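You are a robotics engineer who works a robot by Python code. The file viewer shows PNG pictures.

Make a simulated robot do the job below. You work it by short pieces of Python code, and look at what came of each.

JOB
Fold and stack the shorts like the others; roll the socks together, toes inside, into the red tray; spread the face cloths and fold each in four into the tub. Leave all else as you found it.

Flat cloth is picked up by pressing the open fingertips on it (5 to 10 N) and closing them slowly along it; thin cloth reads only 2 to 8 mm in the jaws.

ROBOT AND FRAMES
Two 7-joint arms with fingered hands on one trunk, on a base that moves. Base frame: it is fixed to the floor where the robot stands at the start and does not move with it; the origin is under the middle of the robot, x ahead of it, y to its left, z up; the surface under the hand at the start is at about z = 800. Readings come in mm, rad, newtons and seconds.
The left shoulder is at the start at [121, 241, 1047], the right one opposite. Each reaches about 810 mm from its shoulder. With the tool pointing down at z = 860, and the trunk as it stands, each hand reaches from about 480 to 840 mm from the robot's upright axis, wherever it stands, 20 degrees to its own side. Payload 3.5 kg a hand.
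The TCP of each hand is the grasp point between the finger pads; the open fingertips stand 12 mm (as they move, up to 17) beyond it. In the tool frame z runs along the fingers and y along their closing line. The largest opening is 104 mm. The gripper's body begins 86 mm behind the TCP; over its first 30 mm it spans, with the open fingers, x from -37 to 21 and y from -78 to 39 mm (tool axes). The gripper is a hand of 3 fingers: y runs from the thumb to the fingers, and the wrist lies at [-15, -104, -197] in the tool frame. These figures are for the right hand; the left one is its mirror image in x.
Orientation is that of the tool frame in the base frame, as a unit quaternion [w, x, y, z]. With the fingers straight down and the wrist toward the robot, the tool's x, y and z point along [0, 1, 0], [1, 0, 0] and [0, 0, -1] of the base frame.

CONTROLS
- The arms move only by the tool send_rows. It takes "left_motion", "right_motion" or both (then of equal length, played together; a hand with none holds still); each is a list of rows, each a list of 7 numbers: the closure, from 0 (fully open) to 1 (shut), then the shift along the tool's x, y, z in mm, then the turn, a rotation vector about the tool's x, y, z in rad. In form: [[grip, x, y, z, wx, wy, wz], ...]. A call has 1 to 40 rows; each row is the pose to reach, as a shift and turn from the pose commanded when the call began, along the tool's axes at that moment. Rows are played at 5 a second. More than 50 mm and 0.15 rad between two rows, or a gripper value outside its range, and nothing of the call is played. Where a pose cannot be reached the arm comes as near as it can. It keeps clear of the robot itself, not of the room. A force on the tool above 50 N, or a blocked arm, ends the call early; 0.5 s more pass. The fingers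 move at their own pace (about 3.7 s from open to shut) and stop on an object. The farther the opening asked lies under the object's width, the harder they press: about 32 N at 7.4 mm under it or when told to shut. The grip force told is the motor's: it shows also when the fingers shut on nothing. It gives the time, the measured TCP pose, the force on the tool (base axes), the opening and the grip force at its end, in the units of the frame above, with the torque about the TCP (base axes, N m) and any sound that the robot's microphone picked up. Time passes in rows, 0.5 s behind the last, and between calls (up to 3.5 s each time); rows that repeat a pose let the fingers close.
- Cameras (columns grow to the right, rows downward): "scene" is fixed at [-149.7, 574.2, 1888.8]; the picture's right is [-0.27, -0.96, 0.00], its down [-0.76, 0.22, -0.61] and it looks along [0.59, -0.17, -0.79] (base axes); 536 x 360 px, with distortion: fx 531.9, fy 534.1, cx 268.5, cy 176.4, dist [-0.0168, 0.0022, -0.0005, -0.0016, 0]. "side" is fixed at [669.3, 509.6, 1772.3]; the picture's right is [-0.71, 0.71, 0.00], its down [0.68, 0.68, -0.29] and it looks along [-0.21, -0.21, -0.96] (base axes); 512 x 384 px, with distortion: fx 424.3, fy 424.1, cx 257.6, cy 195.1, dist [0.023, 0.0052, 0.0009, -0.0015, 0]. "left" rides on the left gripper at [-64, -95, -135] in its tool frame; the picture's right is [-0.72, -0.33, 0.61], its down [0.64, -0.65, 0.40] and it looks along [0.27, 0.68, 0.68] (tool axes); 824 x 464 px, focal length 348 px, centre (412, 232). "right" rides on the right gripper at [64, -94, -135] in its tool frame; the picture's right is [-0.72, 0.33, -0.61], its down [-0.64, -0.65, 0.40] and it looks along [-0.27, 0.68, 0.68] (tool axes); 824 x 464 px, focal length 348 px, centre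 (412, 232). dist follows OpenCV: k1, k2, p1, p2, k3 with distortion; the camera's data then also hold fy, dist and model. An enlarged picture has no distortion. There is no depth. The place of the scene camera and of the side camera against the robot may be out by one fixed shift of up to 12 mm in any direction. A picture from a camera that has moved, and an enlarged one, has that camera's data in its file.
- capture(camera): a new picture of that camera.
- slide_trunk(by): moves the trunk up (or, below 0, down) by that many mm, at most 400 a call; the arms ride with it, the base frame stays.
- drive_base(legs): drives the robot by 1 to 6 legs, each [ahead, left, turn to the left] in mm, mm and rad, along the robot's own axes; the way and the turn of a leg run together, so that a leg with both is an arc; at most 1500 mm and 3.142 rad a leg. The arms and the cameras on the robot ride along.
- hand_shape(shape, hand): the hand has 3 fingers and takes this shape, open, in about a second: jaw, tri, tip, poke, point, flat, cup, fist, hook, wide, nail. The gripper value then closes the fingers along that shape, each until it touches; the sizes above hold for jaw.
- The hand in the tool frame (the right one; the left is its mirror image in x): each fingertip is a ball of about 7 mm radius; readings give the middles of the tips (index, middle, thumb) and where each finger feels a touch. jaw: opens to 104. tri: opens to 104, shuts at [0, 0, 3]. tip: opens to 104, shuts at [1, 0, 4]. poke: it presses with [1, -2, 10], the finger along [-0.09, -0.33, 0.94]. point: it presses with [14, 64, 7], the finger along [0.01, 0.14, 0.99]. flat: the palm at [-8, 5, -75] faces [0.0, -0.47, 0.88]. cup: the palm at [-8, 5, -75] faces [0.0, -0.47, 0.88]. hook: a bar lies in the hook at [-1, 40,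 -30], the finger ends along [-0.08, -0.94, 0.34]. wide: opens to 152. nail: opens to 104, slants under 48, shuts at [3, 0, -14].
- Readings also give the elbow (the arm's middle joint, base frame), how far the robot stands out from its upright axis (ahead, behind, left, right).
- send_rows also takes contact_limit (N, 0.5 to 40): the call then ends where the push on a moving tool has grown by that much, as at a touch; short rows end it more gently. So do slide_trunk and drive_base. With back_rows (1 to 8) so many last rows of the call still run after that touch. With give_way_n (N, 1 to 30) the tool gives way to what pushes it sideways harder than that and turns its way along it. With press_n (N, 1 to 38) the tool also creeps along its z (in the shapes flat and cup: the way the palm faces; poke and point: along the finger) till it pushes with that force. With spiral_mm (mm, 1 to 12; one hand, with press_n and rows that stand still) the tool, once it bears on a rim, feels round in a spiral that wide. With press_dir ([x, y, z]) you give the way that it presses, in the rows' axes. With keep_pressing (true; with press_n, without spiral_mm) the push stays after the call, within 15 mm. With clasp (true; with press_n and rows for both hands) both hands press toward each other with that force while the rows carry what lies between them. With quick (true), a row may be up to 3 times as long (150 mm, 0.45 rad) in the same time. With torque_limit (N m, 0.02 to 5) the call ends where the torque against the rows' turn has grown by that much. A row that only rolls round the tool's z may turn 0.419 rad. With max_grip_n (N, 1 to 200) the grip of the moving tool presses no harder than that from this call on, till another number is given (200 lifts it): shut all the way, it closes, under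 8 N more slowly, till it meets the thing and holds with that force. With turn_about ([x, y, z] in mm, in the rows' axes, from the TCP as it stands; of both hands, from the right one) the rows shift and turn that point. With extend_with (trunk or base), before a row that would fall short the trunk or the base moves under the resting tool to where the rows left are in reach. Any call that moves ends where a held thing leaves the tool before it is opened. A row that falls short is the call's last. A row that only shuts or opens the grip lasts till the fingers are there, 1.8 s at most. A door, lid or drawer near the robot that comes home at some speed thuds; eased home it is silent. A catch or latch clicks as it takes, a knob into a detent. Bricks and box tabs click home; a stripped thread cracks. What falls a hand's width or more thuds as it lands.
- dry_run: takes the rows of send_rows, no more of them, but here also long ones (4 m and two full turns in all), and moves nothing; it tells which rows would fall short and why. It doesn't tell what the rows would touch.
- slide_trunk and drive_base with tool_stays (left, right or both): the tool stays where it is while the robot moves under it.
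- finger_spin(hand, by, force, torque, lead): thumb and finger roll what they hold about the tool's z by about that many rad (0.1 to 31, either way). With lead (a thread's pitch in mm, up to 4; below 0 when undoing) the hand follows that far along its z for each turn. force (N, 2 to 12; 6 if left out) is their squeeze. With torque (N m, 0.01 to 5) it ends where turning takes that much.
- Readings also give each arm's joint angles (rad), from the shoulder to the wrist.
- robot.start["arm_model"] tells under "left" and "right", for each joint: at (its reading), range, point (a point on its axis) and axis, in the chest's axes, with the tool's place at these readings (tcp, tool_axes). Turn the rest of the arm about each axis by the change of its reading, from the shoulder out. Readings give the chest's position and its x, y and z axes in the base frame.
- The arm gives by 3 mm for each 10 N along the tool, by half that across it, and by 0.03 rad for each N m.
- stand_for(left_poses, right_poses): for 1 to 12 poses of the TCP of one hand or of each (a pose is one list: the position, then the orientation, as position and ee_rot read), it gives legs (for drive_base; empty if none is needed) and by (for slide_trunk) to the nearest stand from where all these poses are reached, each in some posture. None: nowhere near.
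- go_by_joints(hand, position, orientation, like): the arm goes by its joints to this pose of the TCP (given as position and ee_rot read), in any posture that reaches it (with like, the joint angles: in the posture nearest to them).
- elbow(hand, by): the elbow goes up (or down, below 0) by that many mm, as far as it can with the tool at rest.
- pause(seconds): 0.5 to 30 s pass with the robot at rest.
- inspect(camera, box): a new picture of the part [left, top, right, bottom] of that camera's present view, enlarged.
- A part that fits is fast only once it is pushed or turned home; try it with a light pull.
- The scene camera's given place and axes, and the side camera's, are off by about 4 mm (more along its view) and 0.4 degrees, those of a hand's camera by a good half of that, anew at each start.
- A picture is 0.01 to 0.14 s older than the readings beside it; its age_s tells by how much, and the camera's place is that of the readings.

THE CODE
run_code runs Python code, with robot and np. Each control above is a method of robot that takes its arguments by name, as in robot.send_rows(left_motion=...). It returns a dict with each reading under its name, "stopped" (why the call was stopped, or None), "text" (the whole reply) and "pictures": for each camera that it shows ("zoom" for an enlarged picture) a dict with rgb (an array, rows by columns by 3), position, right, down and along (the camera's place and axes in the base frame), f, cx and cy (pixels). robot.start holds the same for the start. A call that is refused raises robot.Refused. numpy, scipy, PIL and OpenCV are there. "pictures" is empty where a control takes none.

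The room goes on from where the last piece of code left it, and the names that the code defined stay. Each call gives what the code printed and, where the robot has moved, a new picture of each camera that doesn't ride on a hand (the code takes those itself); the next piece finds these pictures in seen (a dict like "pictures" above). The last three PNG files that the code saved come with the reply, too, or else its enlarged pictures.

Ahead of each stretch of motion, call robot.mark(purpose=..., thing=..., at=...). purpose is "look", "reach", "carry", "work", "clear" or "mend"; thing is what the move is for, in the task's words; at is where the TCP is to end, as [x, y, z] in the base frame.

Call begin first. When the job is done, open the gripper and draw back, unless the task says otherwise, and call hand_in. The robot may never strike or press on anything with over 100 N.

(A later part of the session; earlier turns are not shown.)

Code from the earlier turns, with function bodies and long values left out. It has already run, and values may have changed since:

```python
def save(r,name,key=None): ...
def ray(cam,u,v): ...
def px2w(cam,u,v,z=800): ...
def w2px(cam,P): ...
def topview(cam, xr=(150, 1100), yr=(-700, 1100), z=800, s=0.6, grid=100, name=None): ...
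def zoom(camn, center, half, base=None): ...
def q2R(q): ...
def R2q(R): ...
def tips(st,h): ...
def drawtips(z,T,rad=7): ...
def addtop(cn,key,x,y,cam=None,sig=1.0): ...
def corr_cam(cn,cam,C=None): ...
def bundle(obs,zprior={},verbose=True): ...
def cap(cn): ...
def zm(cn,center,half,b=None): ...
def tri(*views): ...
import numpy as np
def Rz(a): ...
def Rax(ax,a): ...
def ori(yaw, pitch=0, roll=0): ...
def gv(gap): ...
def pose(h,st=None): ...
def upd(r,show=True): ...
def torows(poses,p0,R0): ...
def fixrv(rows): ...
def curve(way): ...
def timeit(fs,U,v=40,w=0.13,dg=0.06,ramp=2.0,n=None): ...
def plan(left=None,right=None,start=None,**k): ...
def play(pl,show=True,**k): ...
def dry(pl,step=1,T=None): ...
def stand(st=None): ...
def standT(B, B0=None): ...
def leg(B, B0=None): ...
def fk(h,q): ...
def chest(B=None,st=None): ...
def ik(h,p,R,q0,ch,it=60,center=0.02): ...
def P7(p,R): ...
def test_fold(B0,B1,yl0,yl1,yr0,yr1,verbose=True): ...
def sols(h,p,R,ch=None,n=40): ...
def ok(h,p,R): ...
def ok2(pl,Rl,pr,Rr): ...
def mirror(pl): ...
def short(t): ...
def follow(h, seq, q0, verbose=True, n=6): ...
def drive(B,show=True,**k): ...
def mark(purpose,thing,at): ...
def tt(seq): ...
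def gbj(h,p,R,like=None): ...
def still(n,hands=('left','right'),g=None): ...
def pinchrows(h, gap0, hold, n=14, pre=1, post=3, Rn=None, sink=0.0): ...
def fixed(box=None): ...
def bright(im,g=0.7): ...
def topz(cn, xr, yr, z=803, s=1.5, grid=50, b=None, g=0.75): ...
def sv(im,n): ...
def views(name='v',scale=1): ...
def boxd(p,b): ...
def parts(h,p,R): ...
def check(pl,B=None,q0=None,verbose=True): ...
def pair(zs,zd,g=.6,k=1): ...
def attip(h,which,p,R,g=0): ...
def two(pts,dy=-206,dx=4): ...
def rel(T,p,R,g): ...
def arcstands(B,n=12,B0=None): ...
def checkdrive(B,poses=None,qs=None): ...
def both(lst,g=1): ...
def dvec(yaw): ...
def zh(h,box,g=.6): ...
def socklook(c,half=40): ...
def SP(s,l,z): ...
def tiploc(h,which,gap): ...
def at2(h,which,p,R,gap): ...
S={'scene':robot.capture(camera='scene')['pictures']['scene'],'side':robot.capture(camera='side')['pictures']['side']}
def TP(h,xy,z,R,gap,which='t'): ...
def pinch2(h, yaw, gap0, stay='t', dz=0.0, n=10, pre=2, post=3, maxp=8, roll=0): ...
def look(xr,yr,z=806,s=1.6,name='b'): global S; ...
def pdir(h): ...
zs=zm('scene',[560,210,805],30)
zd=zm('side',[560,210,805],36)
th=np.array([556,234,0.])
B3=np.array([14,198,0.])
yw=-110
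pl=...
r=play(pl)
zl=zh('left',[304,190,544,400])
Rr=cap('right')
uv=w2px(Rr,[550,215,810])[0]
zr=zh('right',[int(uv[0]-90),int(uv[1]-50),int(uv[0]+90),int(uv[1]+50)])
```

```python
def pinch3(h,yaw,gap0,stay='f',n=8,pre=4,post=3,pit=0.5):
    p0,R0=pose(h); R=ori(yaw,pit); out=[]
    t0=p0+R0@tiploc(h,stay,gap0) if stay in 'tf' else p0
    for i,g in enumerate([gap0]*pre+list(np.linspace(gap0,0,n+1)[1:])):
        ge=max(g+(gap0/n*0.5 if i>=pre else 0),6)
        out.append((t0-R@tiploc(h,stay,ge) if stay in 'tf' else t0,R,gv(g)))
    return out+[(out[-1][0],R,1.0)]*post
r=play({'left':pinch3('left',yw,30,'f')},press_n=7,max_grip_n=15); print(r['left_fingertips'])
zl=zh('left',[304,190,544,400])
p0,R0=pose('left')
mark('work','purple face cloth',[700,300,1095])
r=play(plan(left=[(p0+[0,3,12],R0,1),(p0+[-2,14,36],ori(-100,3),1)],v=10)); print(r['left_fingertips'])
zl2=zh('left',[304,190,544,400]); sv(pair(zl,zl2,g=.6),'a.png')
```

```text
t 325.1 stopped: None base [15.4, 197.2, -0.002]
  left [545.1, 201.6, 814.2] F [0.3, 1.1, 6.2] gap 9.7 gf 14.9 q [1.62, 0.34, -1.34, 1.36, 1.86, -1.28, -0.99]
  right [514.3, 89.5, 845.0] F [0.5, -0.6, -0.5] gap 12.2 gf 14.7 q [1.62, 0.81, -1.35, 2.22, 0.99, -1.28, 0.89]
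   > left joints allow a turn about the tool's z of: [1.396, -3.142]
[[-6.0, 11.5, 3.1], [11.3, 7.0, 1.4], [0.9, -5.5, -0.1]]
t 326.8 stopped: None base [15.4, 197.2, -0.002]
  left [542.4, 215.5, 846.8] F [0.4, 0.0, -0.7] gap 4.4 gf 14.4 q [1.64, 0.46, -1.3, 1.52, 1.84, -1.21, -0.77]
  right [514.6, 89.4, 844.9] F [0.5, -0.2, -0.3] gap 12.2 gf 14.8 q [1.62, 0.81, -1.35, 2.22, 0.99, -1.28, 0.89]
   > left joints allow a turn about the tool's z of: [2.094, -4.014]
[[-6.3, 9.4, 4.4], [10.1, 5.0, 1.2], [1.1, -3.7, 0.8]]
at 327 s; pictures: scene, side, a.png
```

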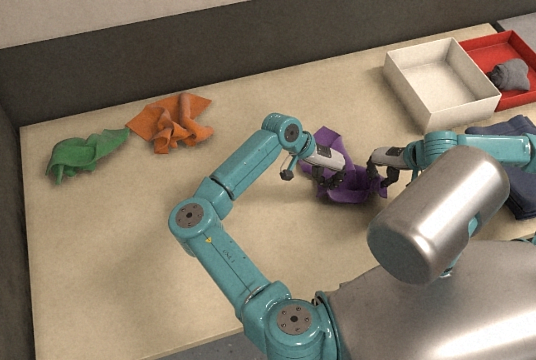

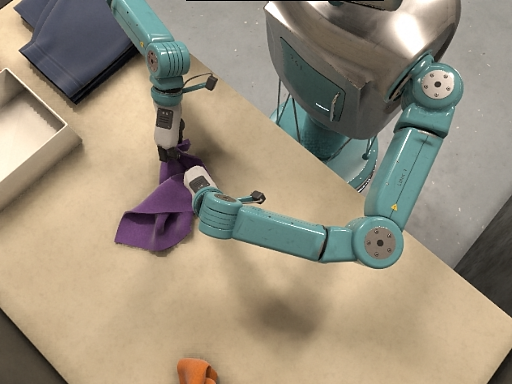

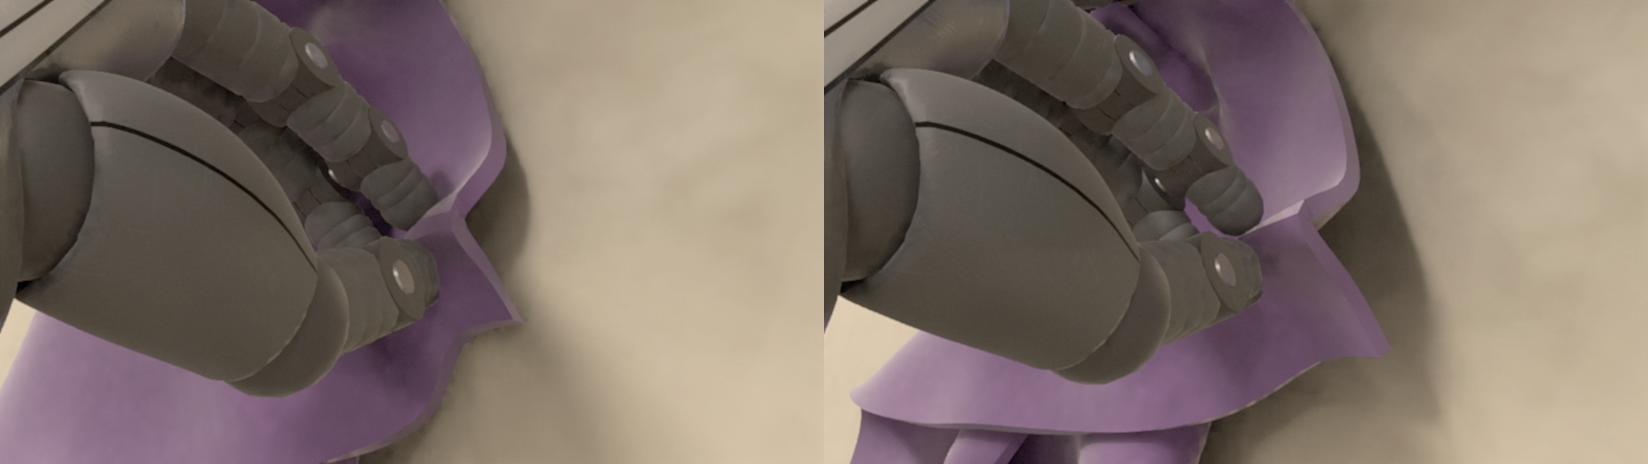

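```python
pl=plan(left=[((580,245,920),ori(-85,6),1),((650,270,1030),ori(-68,10),1),((695,276,1110),ori(-58,12),1)],
        right=[((560,98,920),ori(45,6),1),((645,115,1030),ori(50,10),1),((695,121,1110),ori(52,12),1)],v=22)
check(pl)
r=play(pl); print(r['left_fingertips'])
L,Rr=views('a')
S={'scene':robot.capture(camera='scene')['pictures']['scene'],'side':robot.capture(camera='side')['pictures']['side']}
zs=zm('scene',[690,200,960],85); zd=zm('side',[690,200,960],110); sv(pair(zs,zd,k=1.5),'b.png')
```

```text
left clearance (107, 'palm', 'table', 0) joint margin (np.float64(0.69), 6, 15) ikerr 0 q_end [ 2.13  0.33 -1.19  0.86  1.81 -1.32 -0.4 ]
right clearance (82, 'elbow', 'stack', 0) joint margin (np.float64(0.3), 4, 0) ikerr 0 q_end [ 2.09  0.33 -1.1   0.96  1.65 -1.31 -0.23]
t 330.8 stopped: None base [15.4, 197.2, -0.002]
  left [694.6, 275.7, 1109.6] F [0.4, 0.3, -1.0] gap 3.7 gf 14.7 q [2.13, 0.33, -1.19, 0.86, 1.82, -1.31, -0.4]
  right [694.6, 122.1, 1109.8] F [0.7, 0.6, -1.5] gap 12.2 gf 15.3 q [2.08, 0.33, -1.08, 0.96, 1.62, -1.32, -0.22]
   > left joints allow a turn about the tool's z of: [0.175, -1.92]
   > right joints allow a turn about the tool's z of: [1.92, -0.349]
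[[-6.3, 9.4, 4.4], [10.1, 5.0, 1.2], [2.8, -3.7, 1.7]]
at 333 s; pictures: scene, side, a.png, b.png
```

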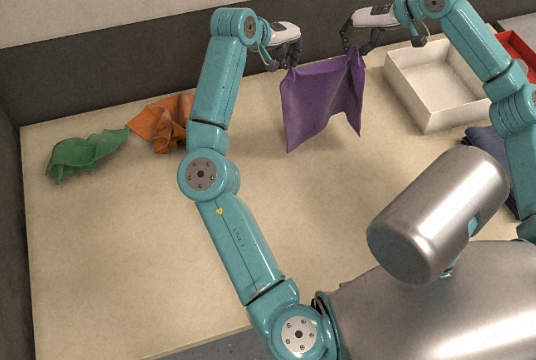

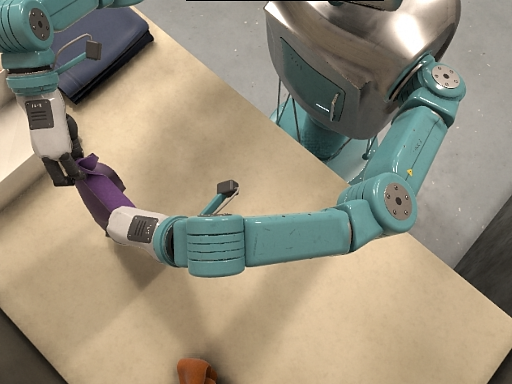

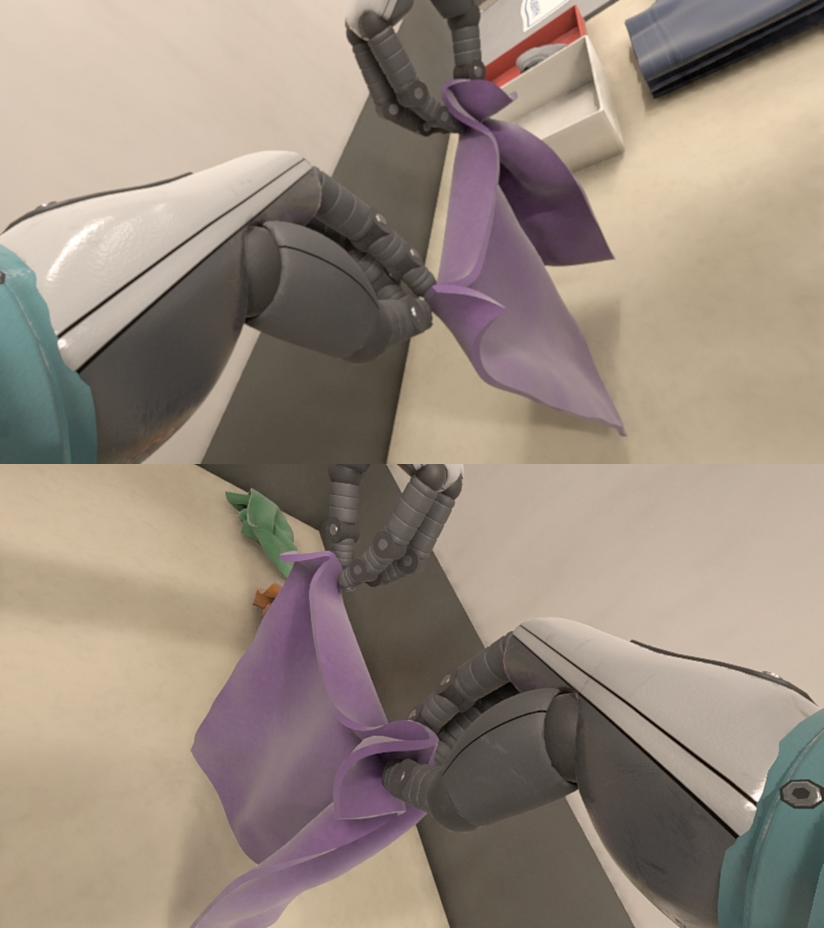

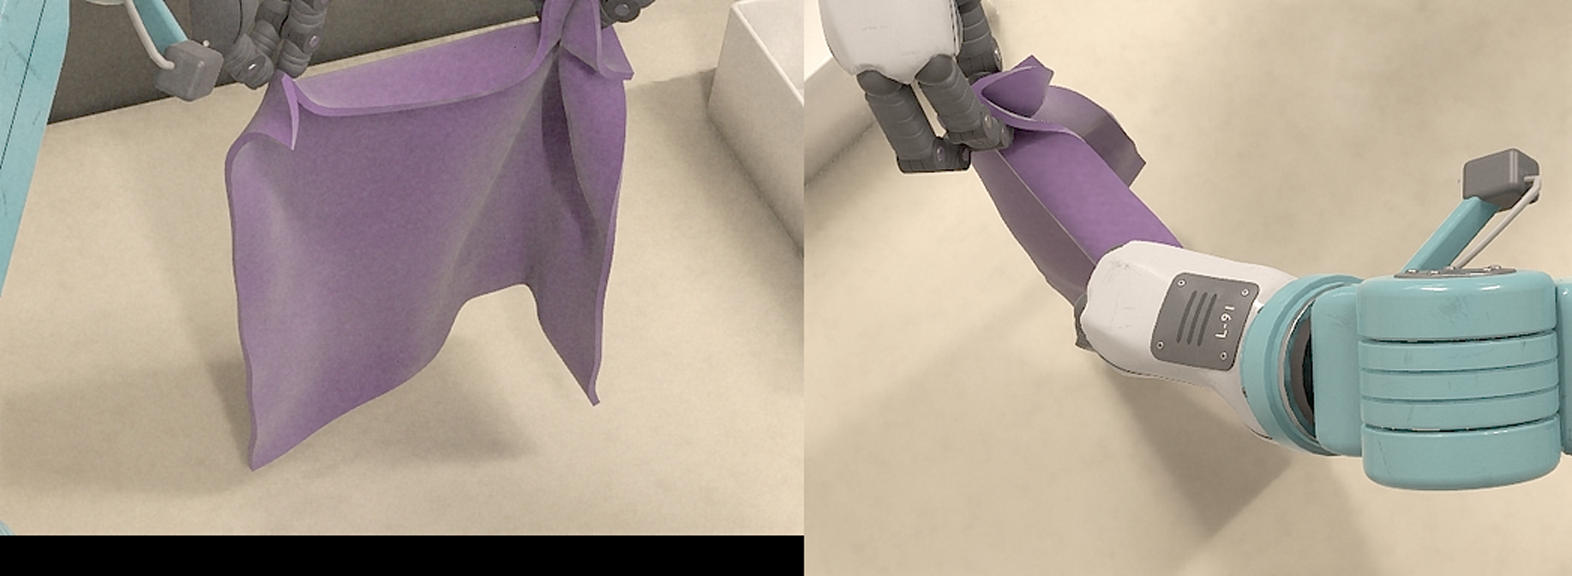

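```python
print('C',tri((L,623,434),(Rr,192,285),(zs,253/1.5,468/1.5)))
print('D',tri((L,612,258),(zs,597/1.5,404/1.5),(zd,339/1.5,163/1.5)))
print('flute',tri((Rr,258,398),(zs,470/1.5,297/1.5)), tri((L,548,264),(zs,535/1.5,300/1.5)))
print('Acorner',tri((L,515,95),(Rr,336,354),(zs,632/1.5,76/1.5)))
print('Bcorner',tri((L,504,311),(Rr,280,91),(zs,295/1.5,147/1.5)))
zr=zh('right',[150,60,470,464]); zl=zh('left',[400,60,680,450])
sv(pair(zl,zr,g=.7),'a.png')
```

```text
C (array([689.7, 276. , 825.1]), [4.0, 5.8, 1.9])
D (array([669.6,  85.2, 846.2]), [18.1, 2.0, 16.5])
flute (array([727. , 136.5, 880.4]), [6.1, 6.1]) (array([762.1,  83.5, 834.1]), [0.3, 0.3])
Acorner (array([ 663.5,  104.7, 1090.8]), [0.9, 0.9, 0.5])
Bcorner (array([ 655.3,  277.2, 1095.9]), [1.9, 0.5, 1.9])
at 335 s; pictures: a.png
```

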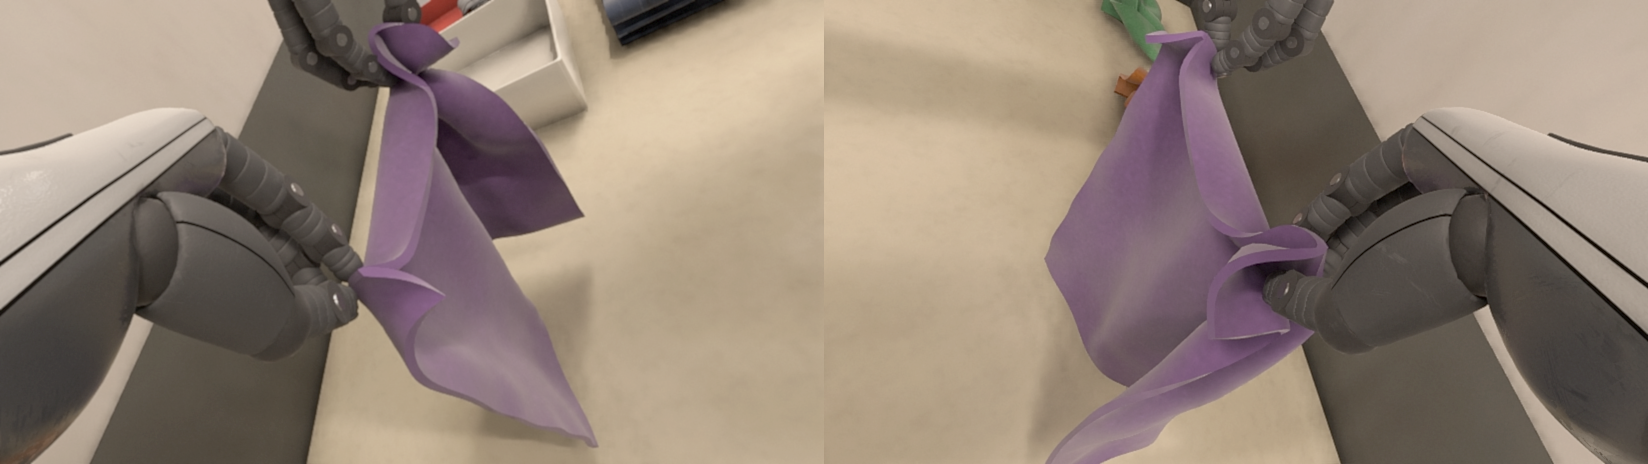

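```python
mark('work','purple face cloth',[455,310,822])
WL=[((690,222,1128),ori(-58,18),1),((678,275,1075),ori(-62,15),1),((635,308,990),ori(-68,12),1),((560,312,890),ori(-72,8),1),((500,312,840),ori(-74,5),1),((455,312,824),ori(-75,3),1)]
WR=[((690,75,1082),ori(62,8),1),((678,127,1030),ori(72,4),1),((635,155,962),ori(76,2),1),((560,156,882),ori(76,2),1),((500,156,840),ori(74,2),1),((455,156,824),ori(72,2),1)]
pl=plan(left=WL[:3],right=WR[:3],v=[16,16,18]); q=check(pl)
check(plan(left=WL[3:],right=WR[3:],start={'left':pl['left'][-1],'right':pl['right'][-1]},v=18),q0=q)
r=play(pl); print(r['left_fingertips'])
L,Rr=views('a')
S={'scene':robot.capture(camera='scene')['pictures']['scene'],'side':robot.capture(camera='side')['pictures']['side']}
zs=zm('scene',[680,200,870],75); zd=zm('side',[680,200,870],100); sv(pair(zs,zd,k=1.5),'b.png')
```

```text
left clearance (197, 'elbow', 'table', 16) joint margin (np.float64(0.67), 2, 3) ikerr 0 q_end [ 1.84  0.66 -1.18  1.43  1.86 -1.17 -0.44]
right clearance (139, 'elbow', 'stack', 16) joint margin (np.float64(0.53), 6, 5) ikerr 0 q_end [ 1.81  0.35 -1.12  1.2   1.7  -1.37 -0.49]
left clearance (80, 'palm', 'table', 14) joint margin (np.float64(0.3), 4, 15) ikerr 0 q_end [ 1.55  1.   -1.36  2.22  1.5  -0.94 -0.13]
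right clearance (41, 'elbow', 'stack', 14) joint margin (np.float64(0.33), 4, 15) ikerr 0 q_end [ 1.47  0.71 -1.27  2.18  1.26 -1.1   0.16]
t 338.8 stopped: None base [15.4, 197.2, -0.002]
  left [635.6, 307.7, 989.1] F [0.4, -0.6, -0.2] gap 3.7 gf 14.6 q [1.82, 0.66, -1.15, 1.42, 1.85, -1.18, -0.45]
  right [636.2, 154.4, 961.6] F [0.6, 1.1, 0.3] gap 12.2 gf 14.5 q [1.81, 0.35, -1.11, 1.2, 1.69, -1.37, -0.49]
   > left joints allow a turn about the tool's z of: [1.047, -3.142]
   > right joints allow a turn about the tool's z of: [2.793, -0.698]
[[-6.3, 9.4, 4.4], [10.1, 5.0, 1.2], [2.8, -3.7, 1.7]]
at 339 s; pictures: scene, side, a.png, b.png
```

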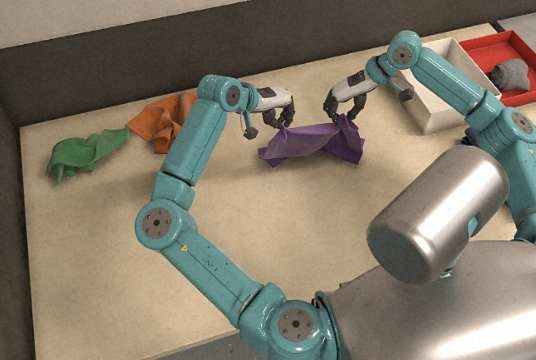

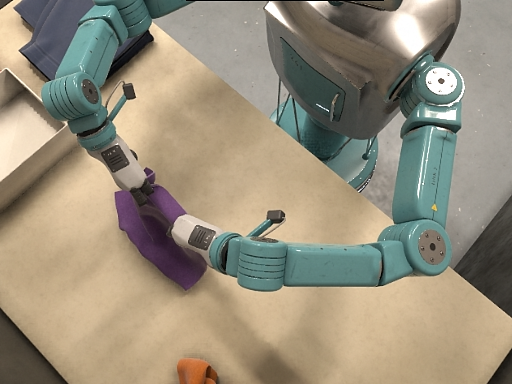

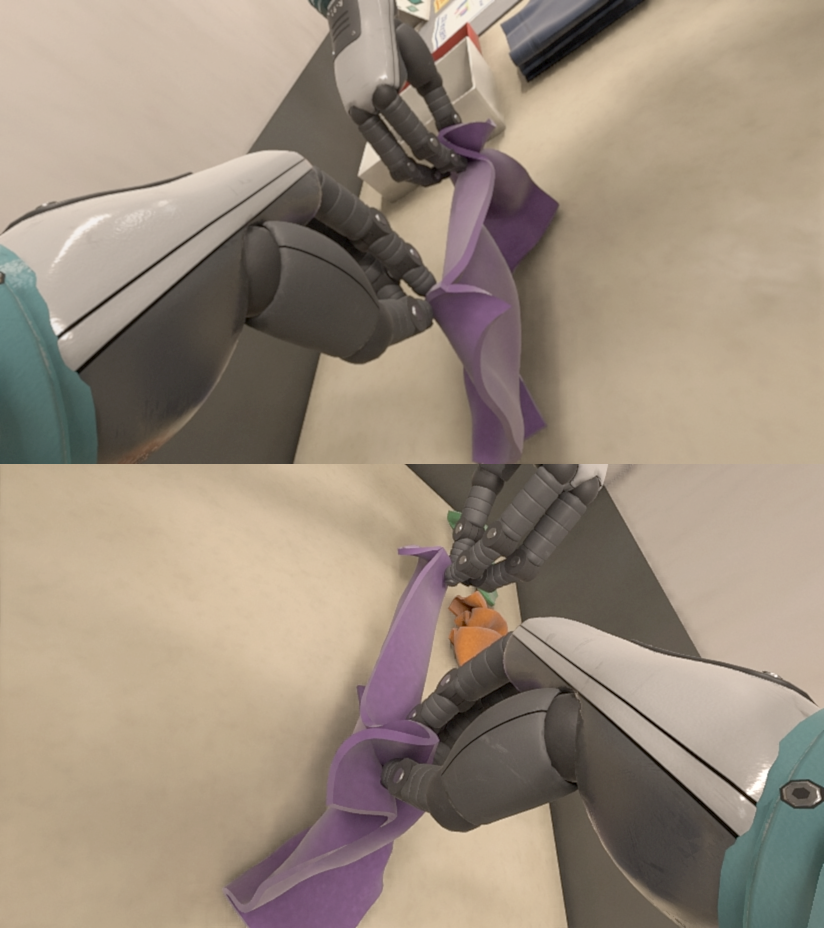

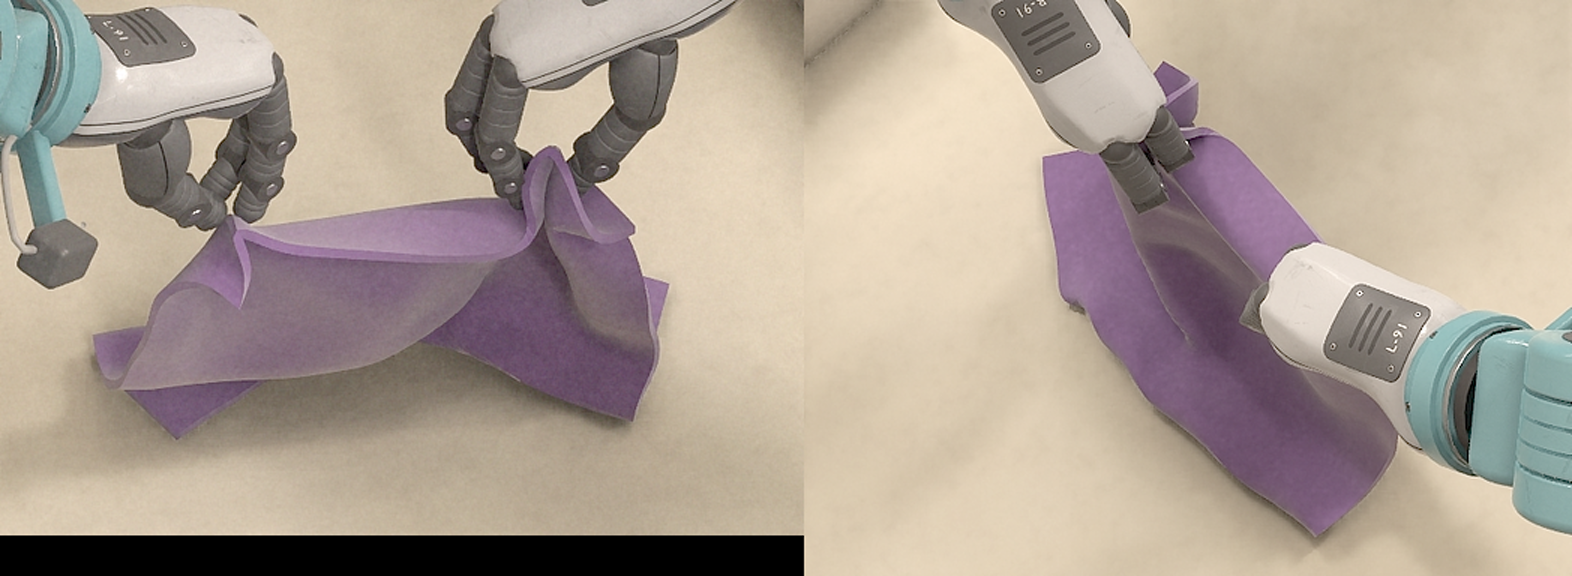

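```python
print('C',px2w(zs,178/1.5,438/1.5,802).round(),'foldL',px2w(zd,(1318-804)/1.5,537/1.5,808).round(),'fold other',px2w(zd,(1140-804)/1.5,395/1.5,806).round(),px2w(zd,(1065-804)/1.5,295/1.5,810).round(),'D',px2w(zd,(1043-804)/1.5,157/1.5,803).round(),'nearR',px2w(zs,633/1.5,420/1.5,803).round())
look((540,860),(0,400),z=804,s=2)
```

```text
C [663. 318. 802.] foldL [723. 344. 808.] fold other [743. 207. 806.] [735. 130. 810.] D [689.  50. 803.] nearR [612. 101. 803.]
at 339 s; pictures: b.png
```

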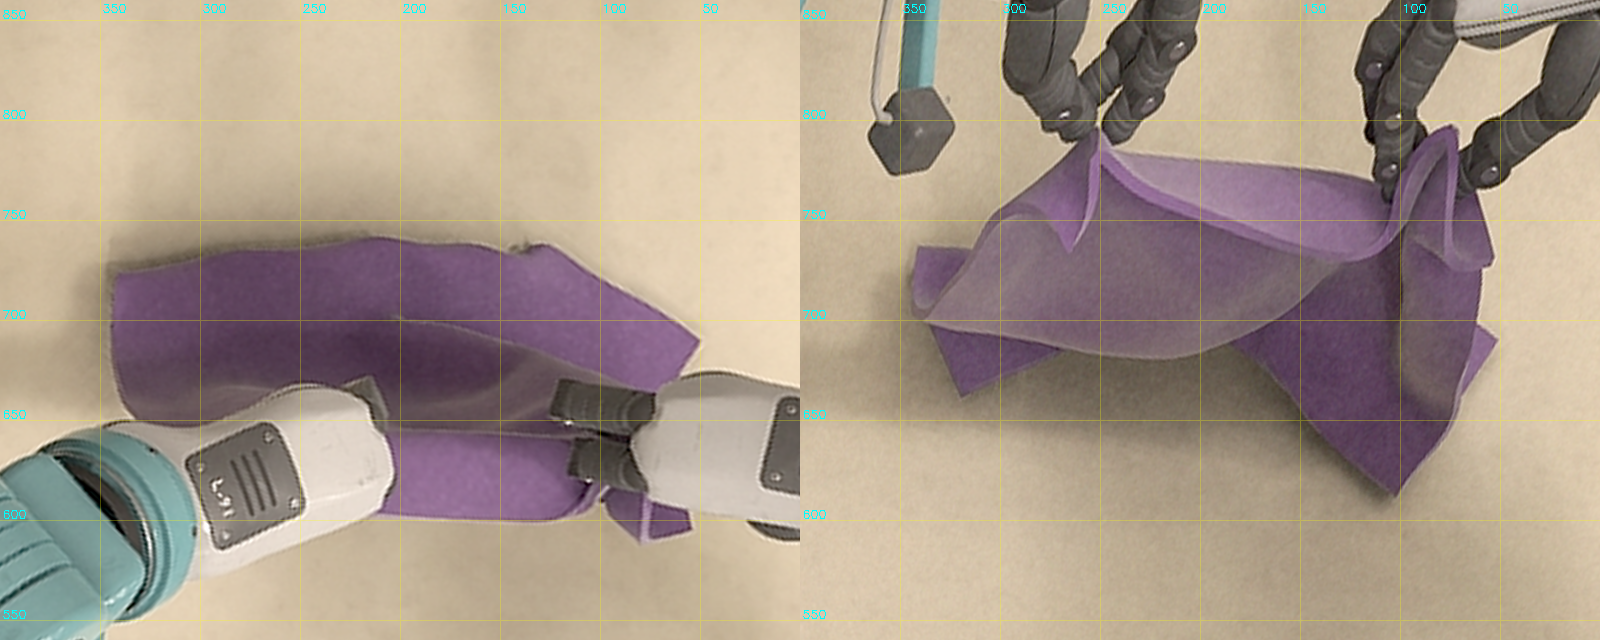

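```python
mark('mend','purple face cloth',[590,305,1065])
WL=[((622,305,1045),ori(-68,12),1),((588,303,1068),ori(-70,10),1),((560,305,1050),ori(-72,8),1)]
WR=[((622,156,998),ori(76,2),1),((588,157,1010),ori(76,2),1),((560,156,1000),ori(78,2),1)]
pl=plan(left=WL,right=WR,v=14); q=check(pl)
r=play(pl); print(r['left_fingertips'])
L,Rr=views('a')
look((460,800),(0,400),z=804,s=2)
```

```text
left clearance (195, 'elbow', 'table', 0) joint margin (np.float64(0.67), 6, 8) ikerr 0 q_end [ 1.96  0.72 -1.12  1.63  1.91 -1.32 -0.26]
right clearance (138, 'elbow', 'stack', 11) joint margin (np.float64(0.58), 6, 5) ikerr 0 q_end [ 1.84  0.47 -1.07  1.56  1.73 -1.41 -0.25]
t 341.9 stopped: None base [15.4, 197.2, -0.002]
  left [559.4, 304.8, 1051.2] F [0.6, -1.9, -1.0] gap 3.7 gf 14.9 q [1.98, 0.72, -1.15, 1.63, 1.92, -1.31, -0.26]
  right [559.4, 155.6, 1000.2] F [0.7, 1.8, 0.4] gap 12.2 gf 14.7 q [1.85, 0.48, -1.08, 1.56, 1.74, -1.4, -0.25]
   > left joints allow a turn about the tool's z of: [1.222, -3.316]
   > right joints allow a turn about the tool's z of: [3.316, -1.222]
[[-6.3, 9.4, 4.4], [10.1, 5.0, 1.2], [1.2, -3.4, 1.2]]
at 344 s; pictures: scene, side, a.png, b.png
```

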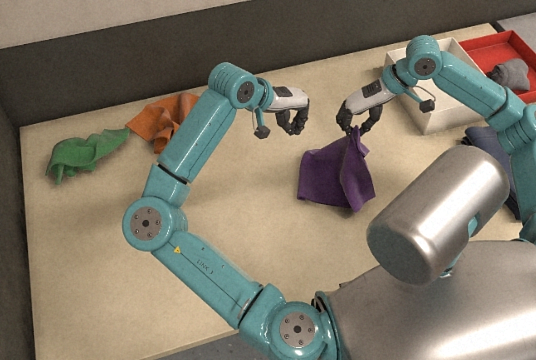

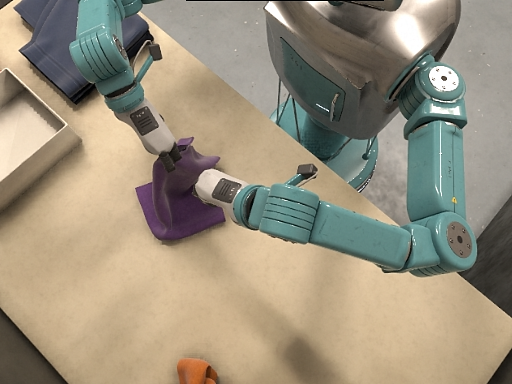

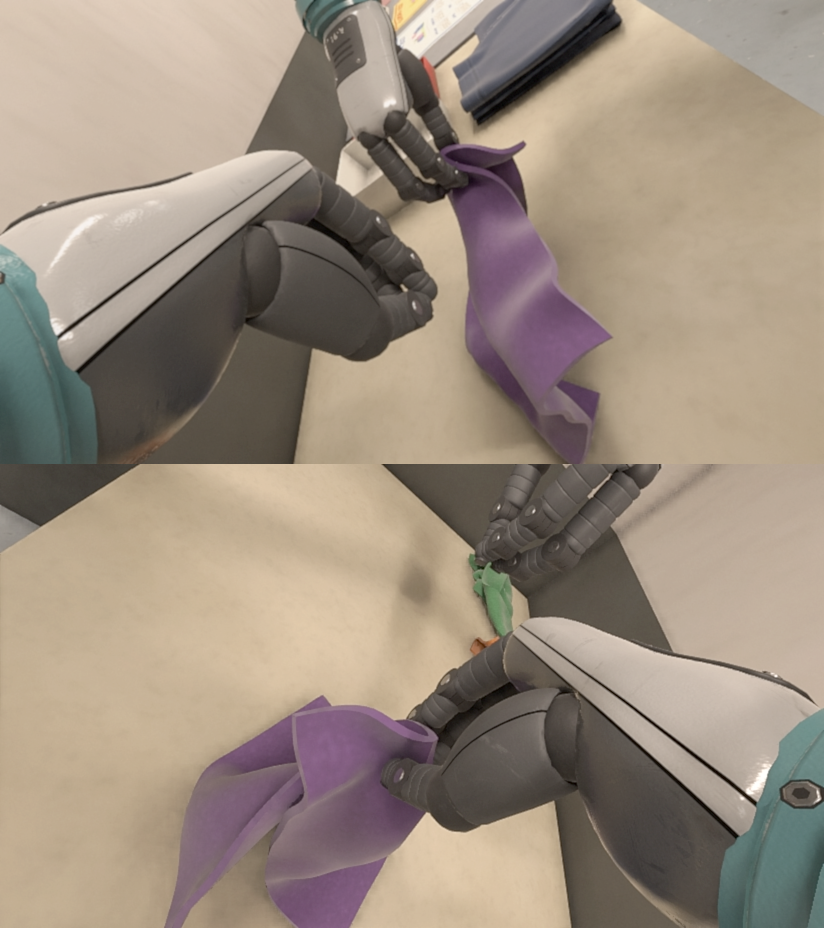

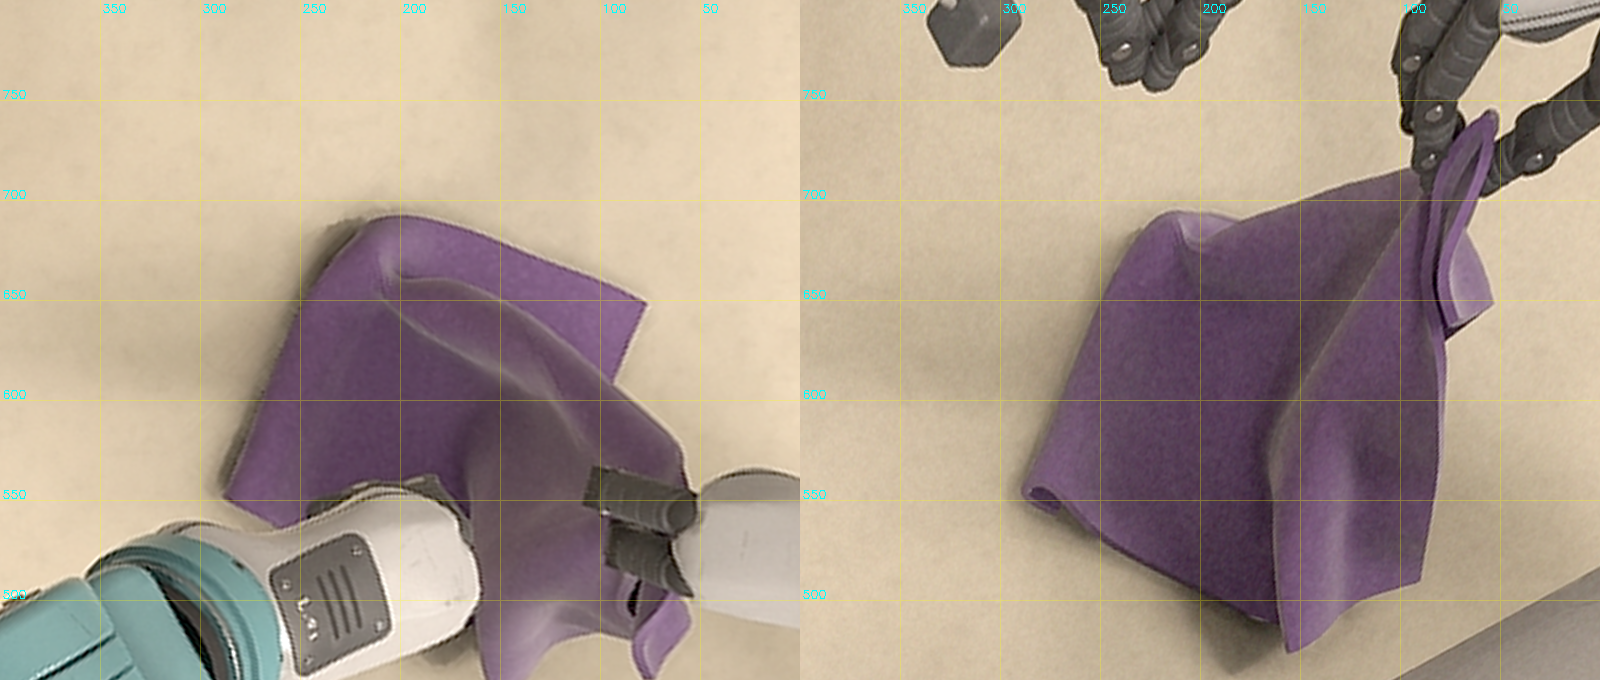

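```python
L=cap('left'); Rr=cap('right')
S={'scene':robot.capture(camera='scene')['pictures']['scene'],'side':robot.capture(camera='side')['pictures']['side']}
zs=zm('scene',[560,170,880],60); zd=zm('side',[560,170,880],75); sv(pair(zs,zd,k=1.5),'b.png')
zl=zh('left',[400,130,700,464]); zr=zh('right',[130,200,470,464]); sv(pair(zl,zr,g=.7),'a.png')
print(tri((L,611,337),(corr_cam('side',S['side']),220,158),(corr_cam('scene',S['scene']),376,196)))
```

```text
(array([481.5, 194. , 863.3]), [84.0, 18.2, 70.5])
at 345 s; pictures: b.png, a.png
```

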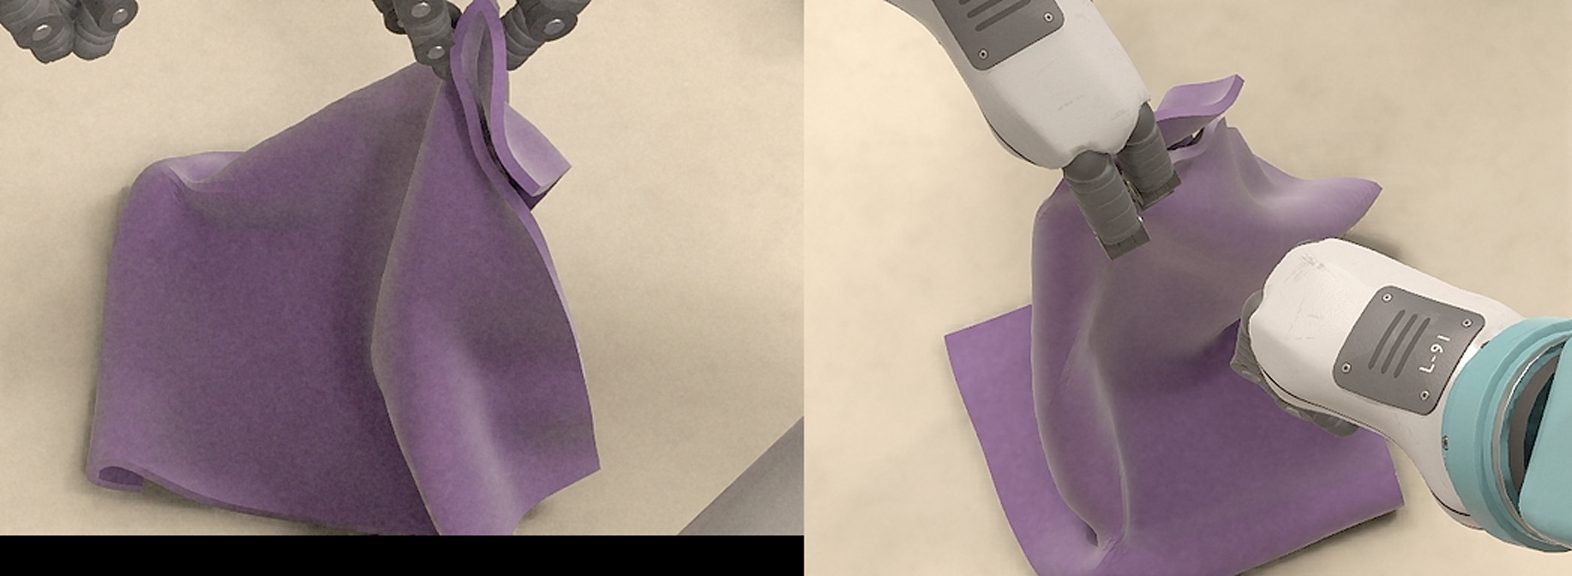

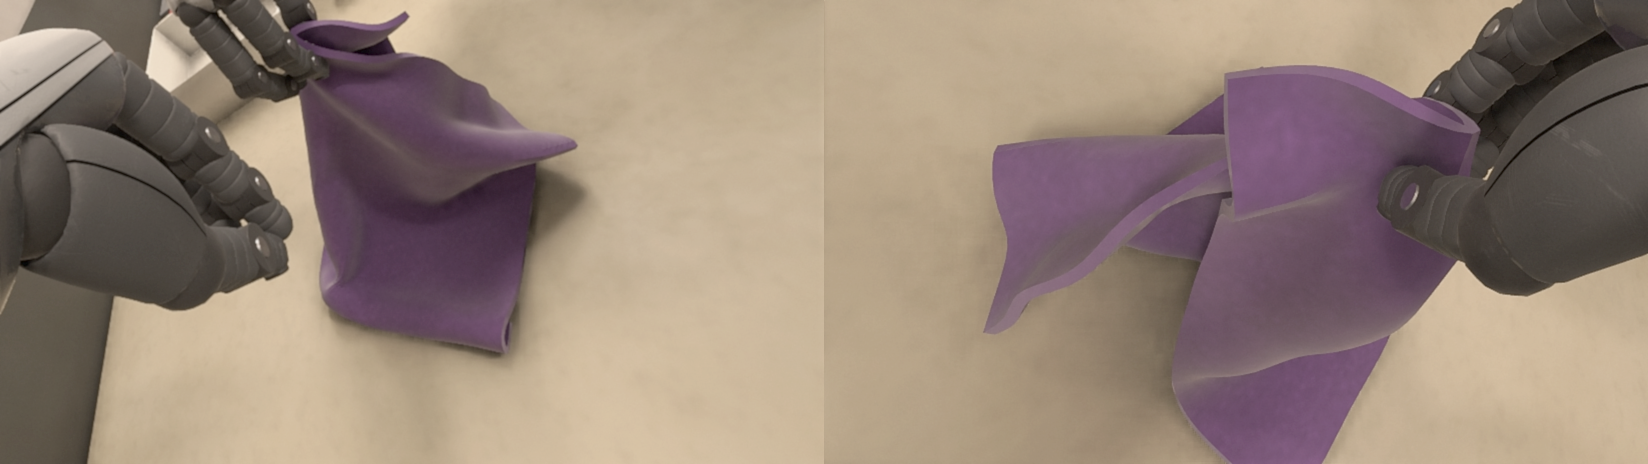

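```python
print(ori(0,0,60)[:,2].round(2), ori(0,20,60)[:,2].round(2), ori(0,20,60)[:,1].round(2))
sg=1 if ori(0,0,60)[1,2]<0 else -1
print(sg)
pl=plan(left=[((575,335,1010),ori(-45,5,sg*25),gv(50)),((590,320,965),ori(-5,0,sg*65),gv(60))],
        right=[((580,145,1080),ori(45,8),1),((600,125,1150),ori(0,14),1)],v=22)
check(pl); print(len(pl['left']))
check(plan(left=[((590,180,950),ori(-5,0,sg*65),gv(60))],start={'left':pl['left'][-1]}),q0=check(pl,verbose=False))
```

```text
[ 0.    0.87 -0.5 ] [ 0.17  0.87 -0.47] [0.94 0.   0.34]
-1
left clearance (156, 'elbow', 'table', 16) joint margin (np.float64(0.59), 4, 17) ikerr 0 q_end [ 1.59  1.11 -1.31  1.93  1.83 -0.44  0.92]
right clearance (141, 'elbow', 'stack', 0) joint margin (np.float64(0.29), 6, 17) ikerr 0 q_end [ 2.31  0.38 -1.26  1.61  1.18 -1.72  1.14]
18
left clearance (139, 'elbow', 'table', 5) joint margin (np.float64(0.55), 4, 2) ikerr 0 q_end [ 1.62  0.74 -1.39  1.93  0.97 -0.47  1.77]
at 345 s; pictures: none, as the robot has not moved
```

```python
mark('mend','purple face cloth',[590,200,950])
r=play(pl)
def air(c,hs=75,hd=100):
    global S
    S={'scene':robot.capture(camera='scene')['pictures']['scene'],'side':robot.capture(camera='side')['pictures']['side']}
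    L,Rr=views('a')
    zs=zm('scene',c,hs); zd=zm('side',c,hd); sv(pair(zs,zd,k=1.5),'b.png'); return L,Rr,zs,zd
L,Rr,zs,zd=air([590,150,980],80,100)
```

```text
t 348.5 stopped: None base [15.4, 197.2, -0.002]
  left [590.4, 320.1, 964.2] F [1.0, 0.8, -0.8] gap 58.4 gf 0.0 q [1.59, 1.1, -1.3, 1.92, 1.82, -0.45, 0.93]
  right [600.0, 124.4, 1149.2] F [1.1, -0.1, -1.7] gap 9.9 gf 15.4 q [2.31, 0.39, -1.25, 1.62, 1.18, -1.71, 1.13]
   > left joints allow a turn about the tool's z of: [2.269, -2.793]
   > right joints allow a turn about the tool's z of: [1.571, -2.094]
at 351 s; pictures: scene, side, a.png, b.png
```

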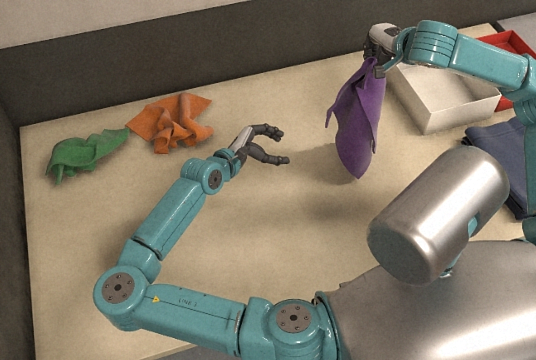

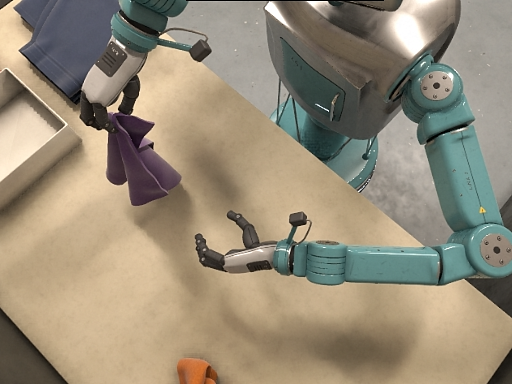

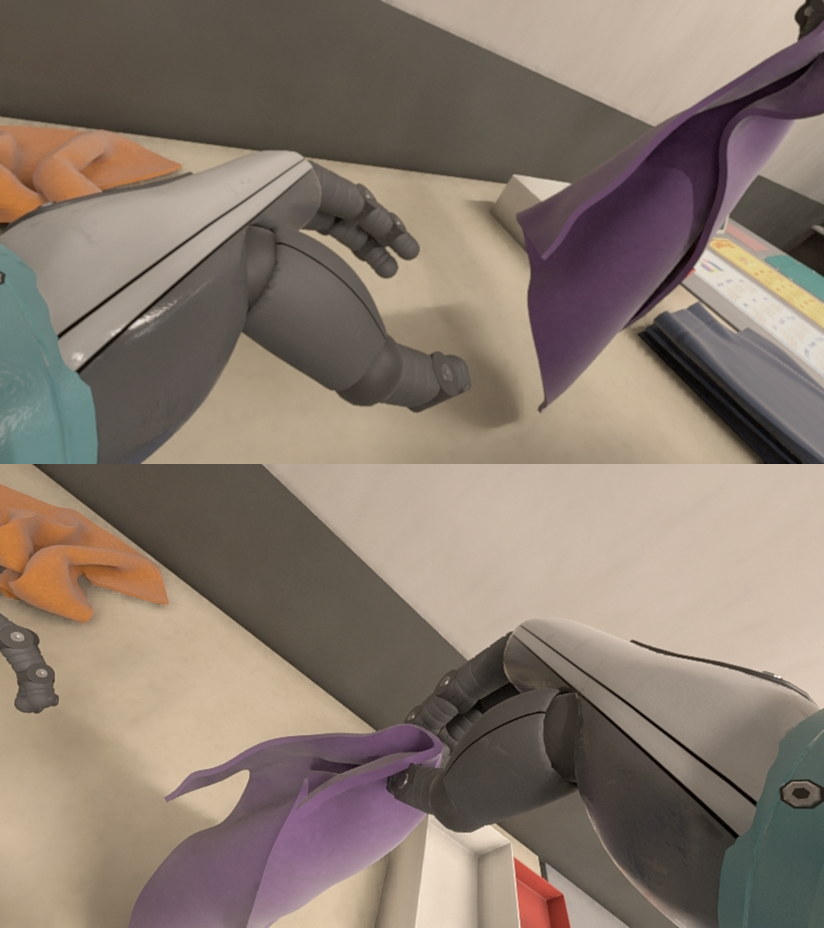

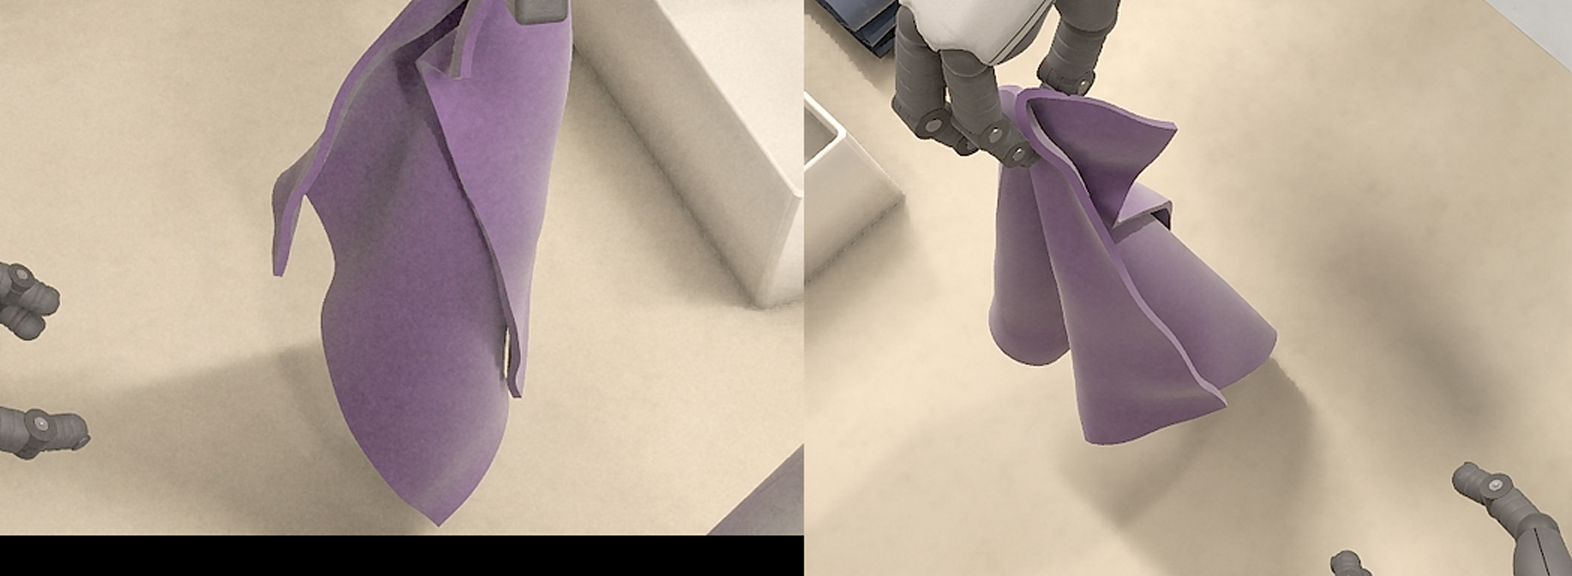

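```python
L,Rr,zs,zd=air([590,150,980],80,100)
```

```text
at 352 s; pictures: a.png, b.png
```

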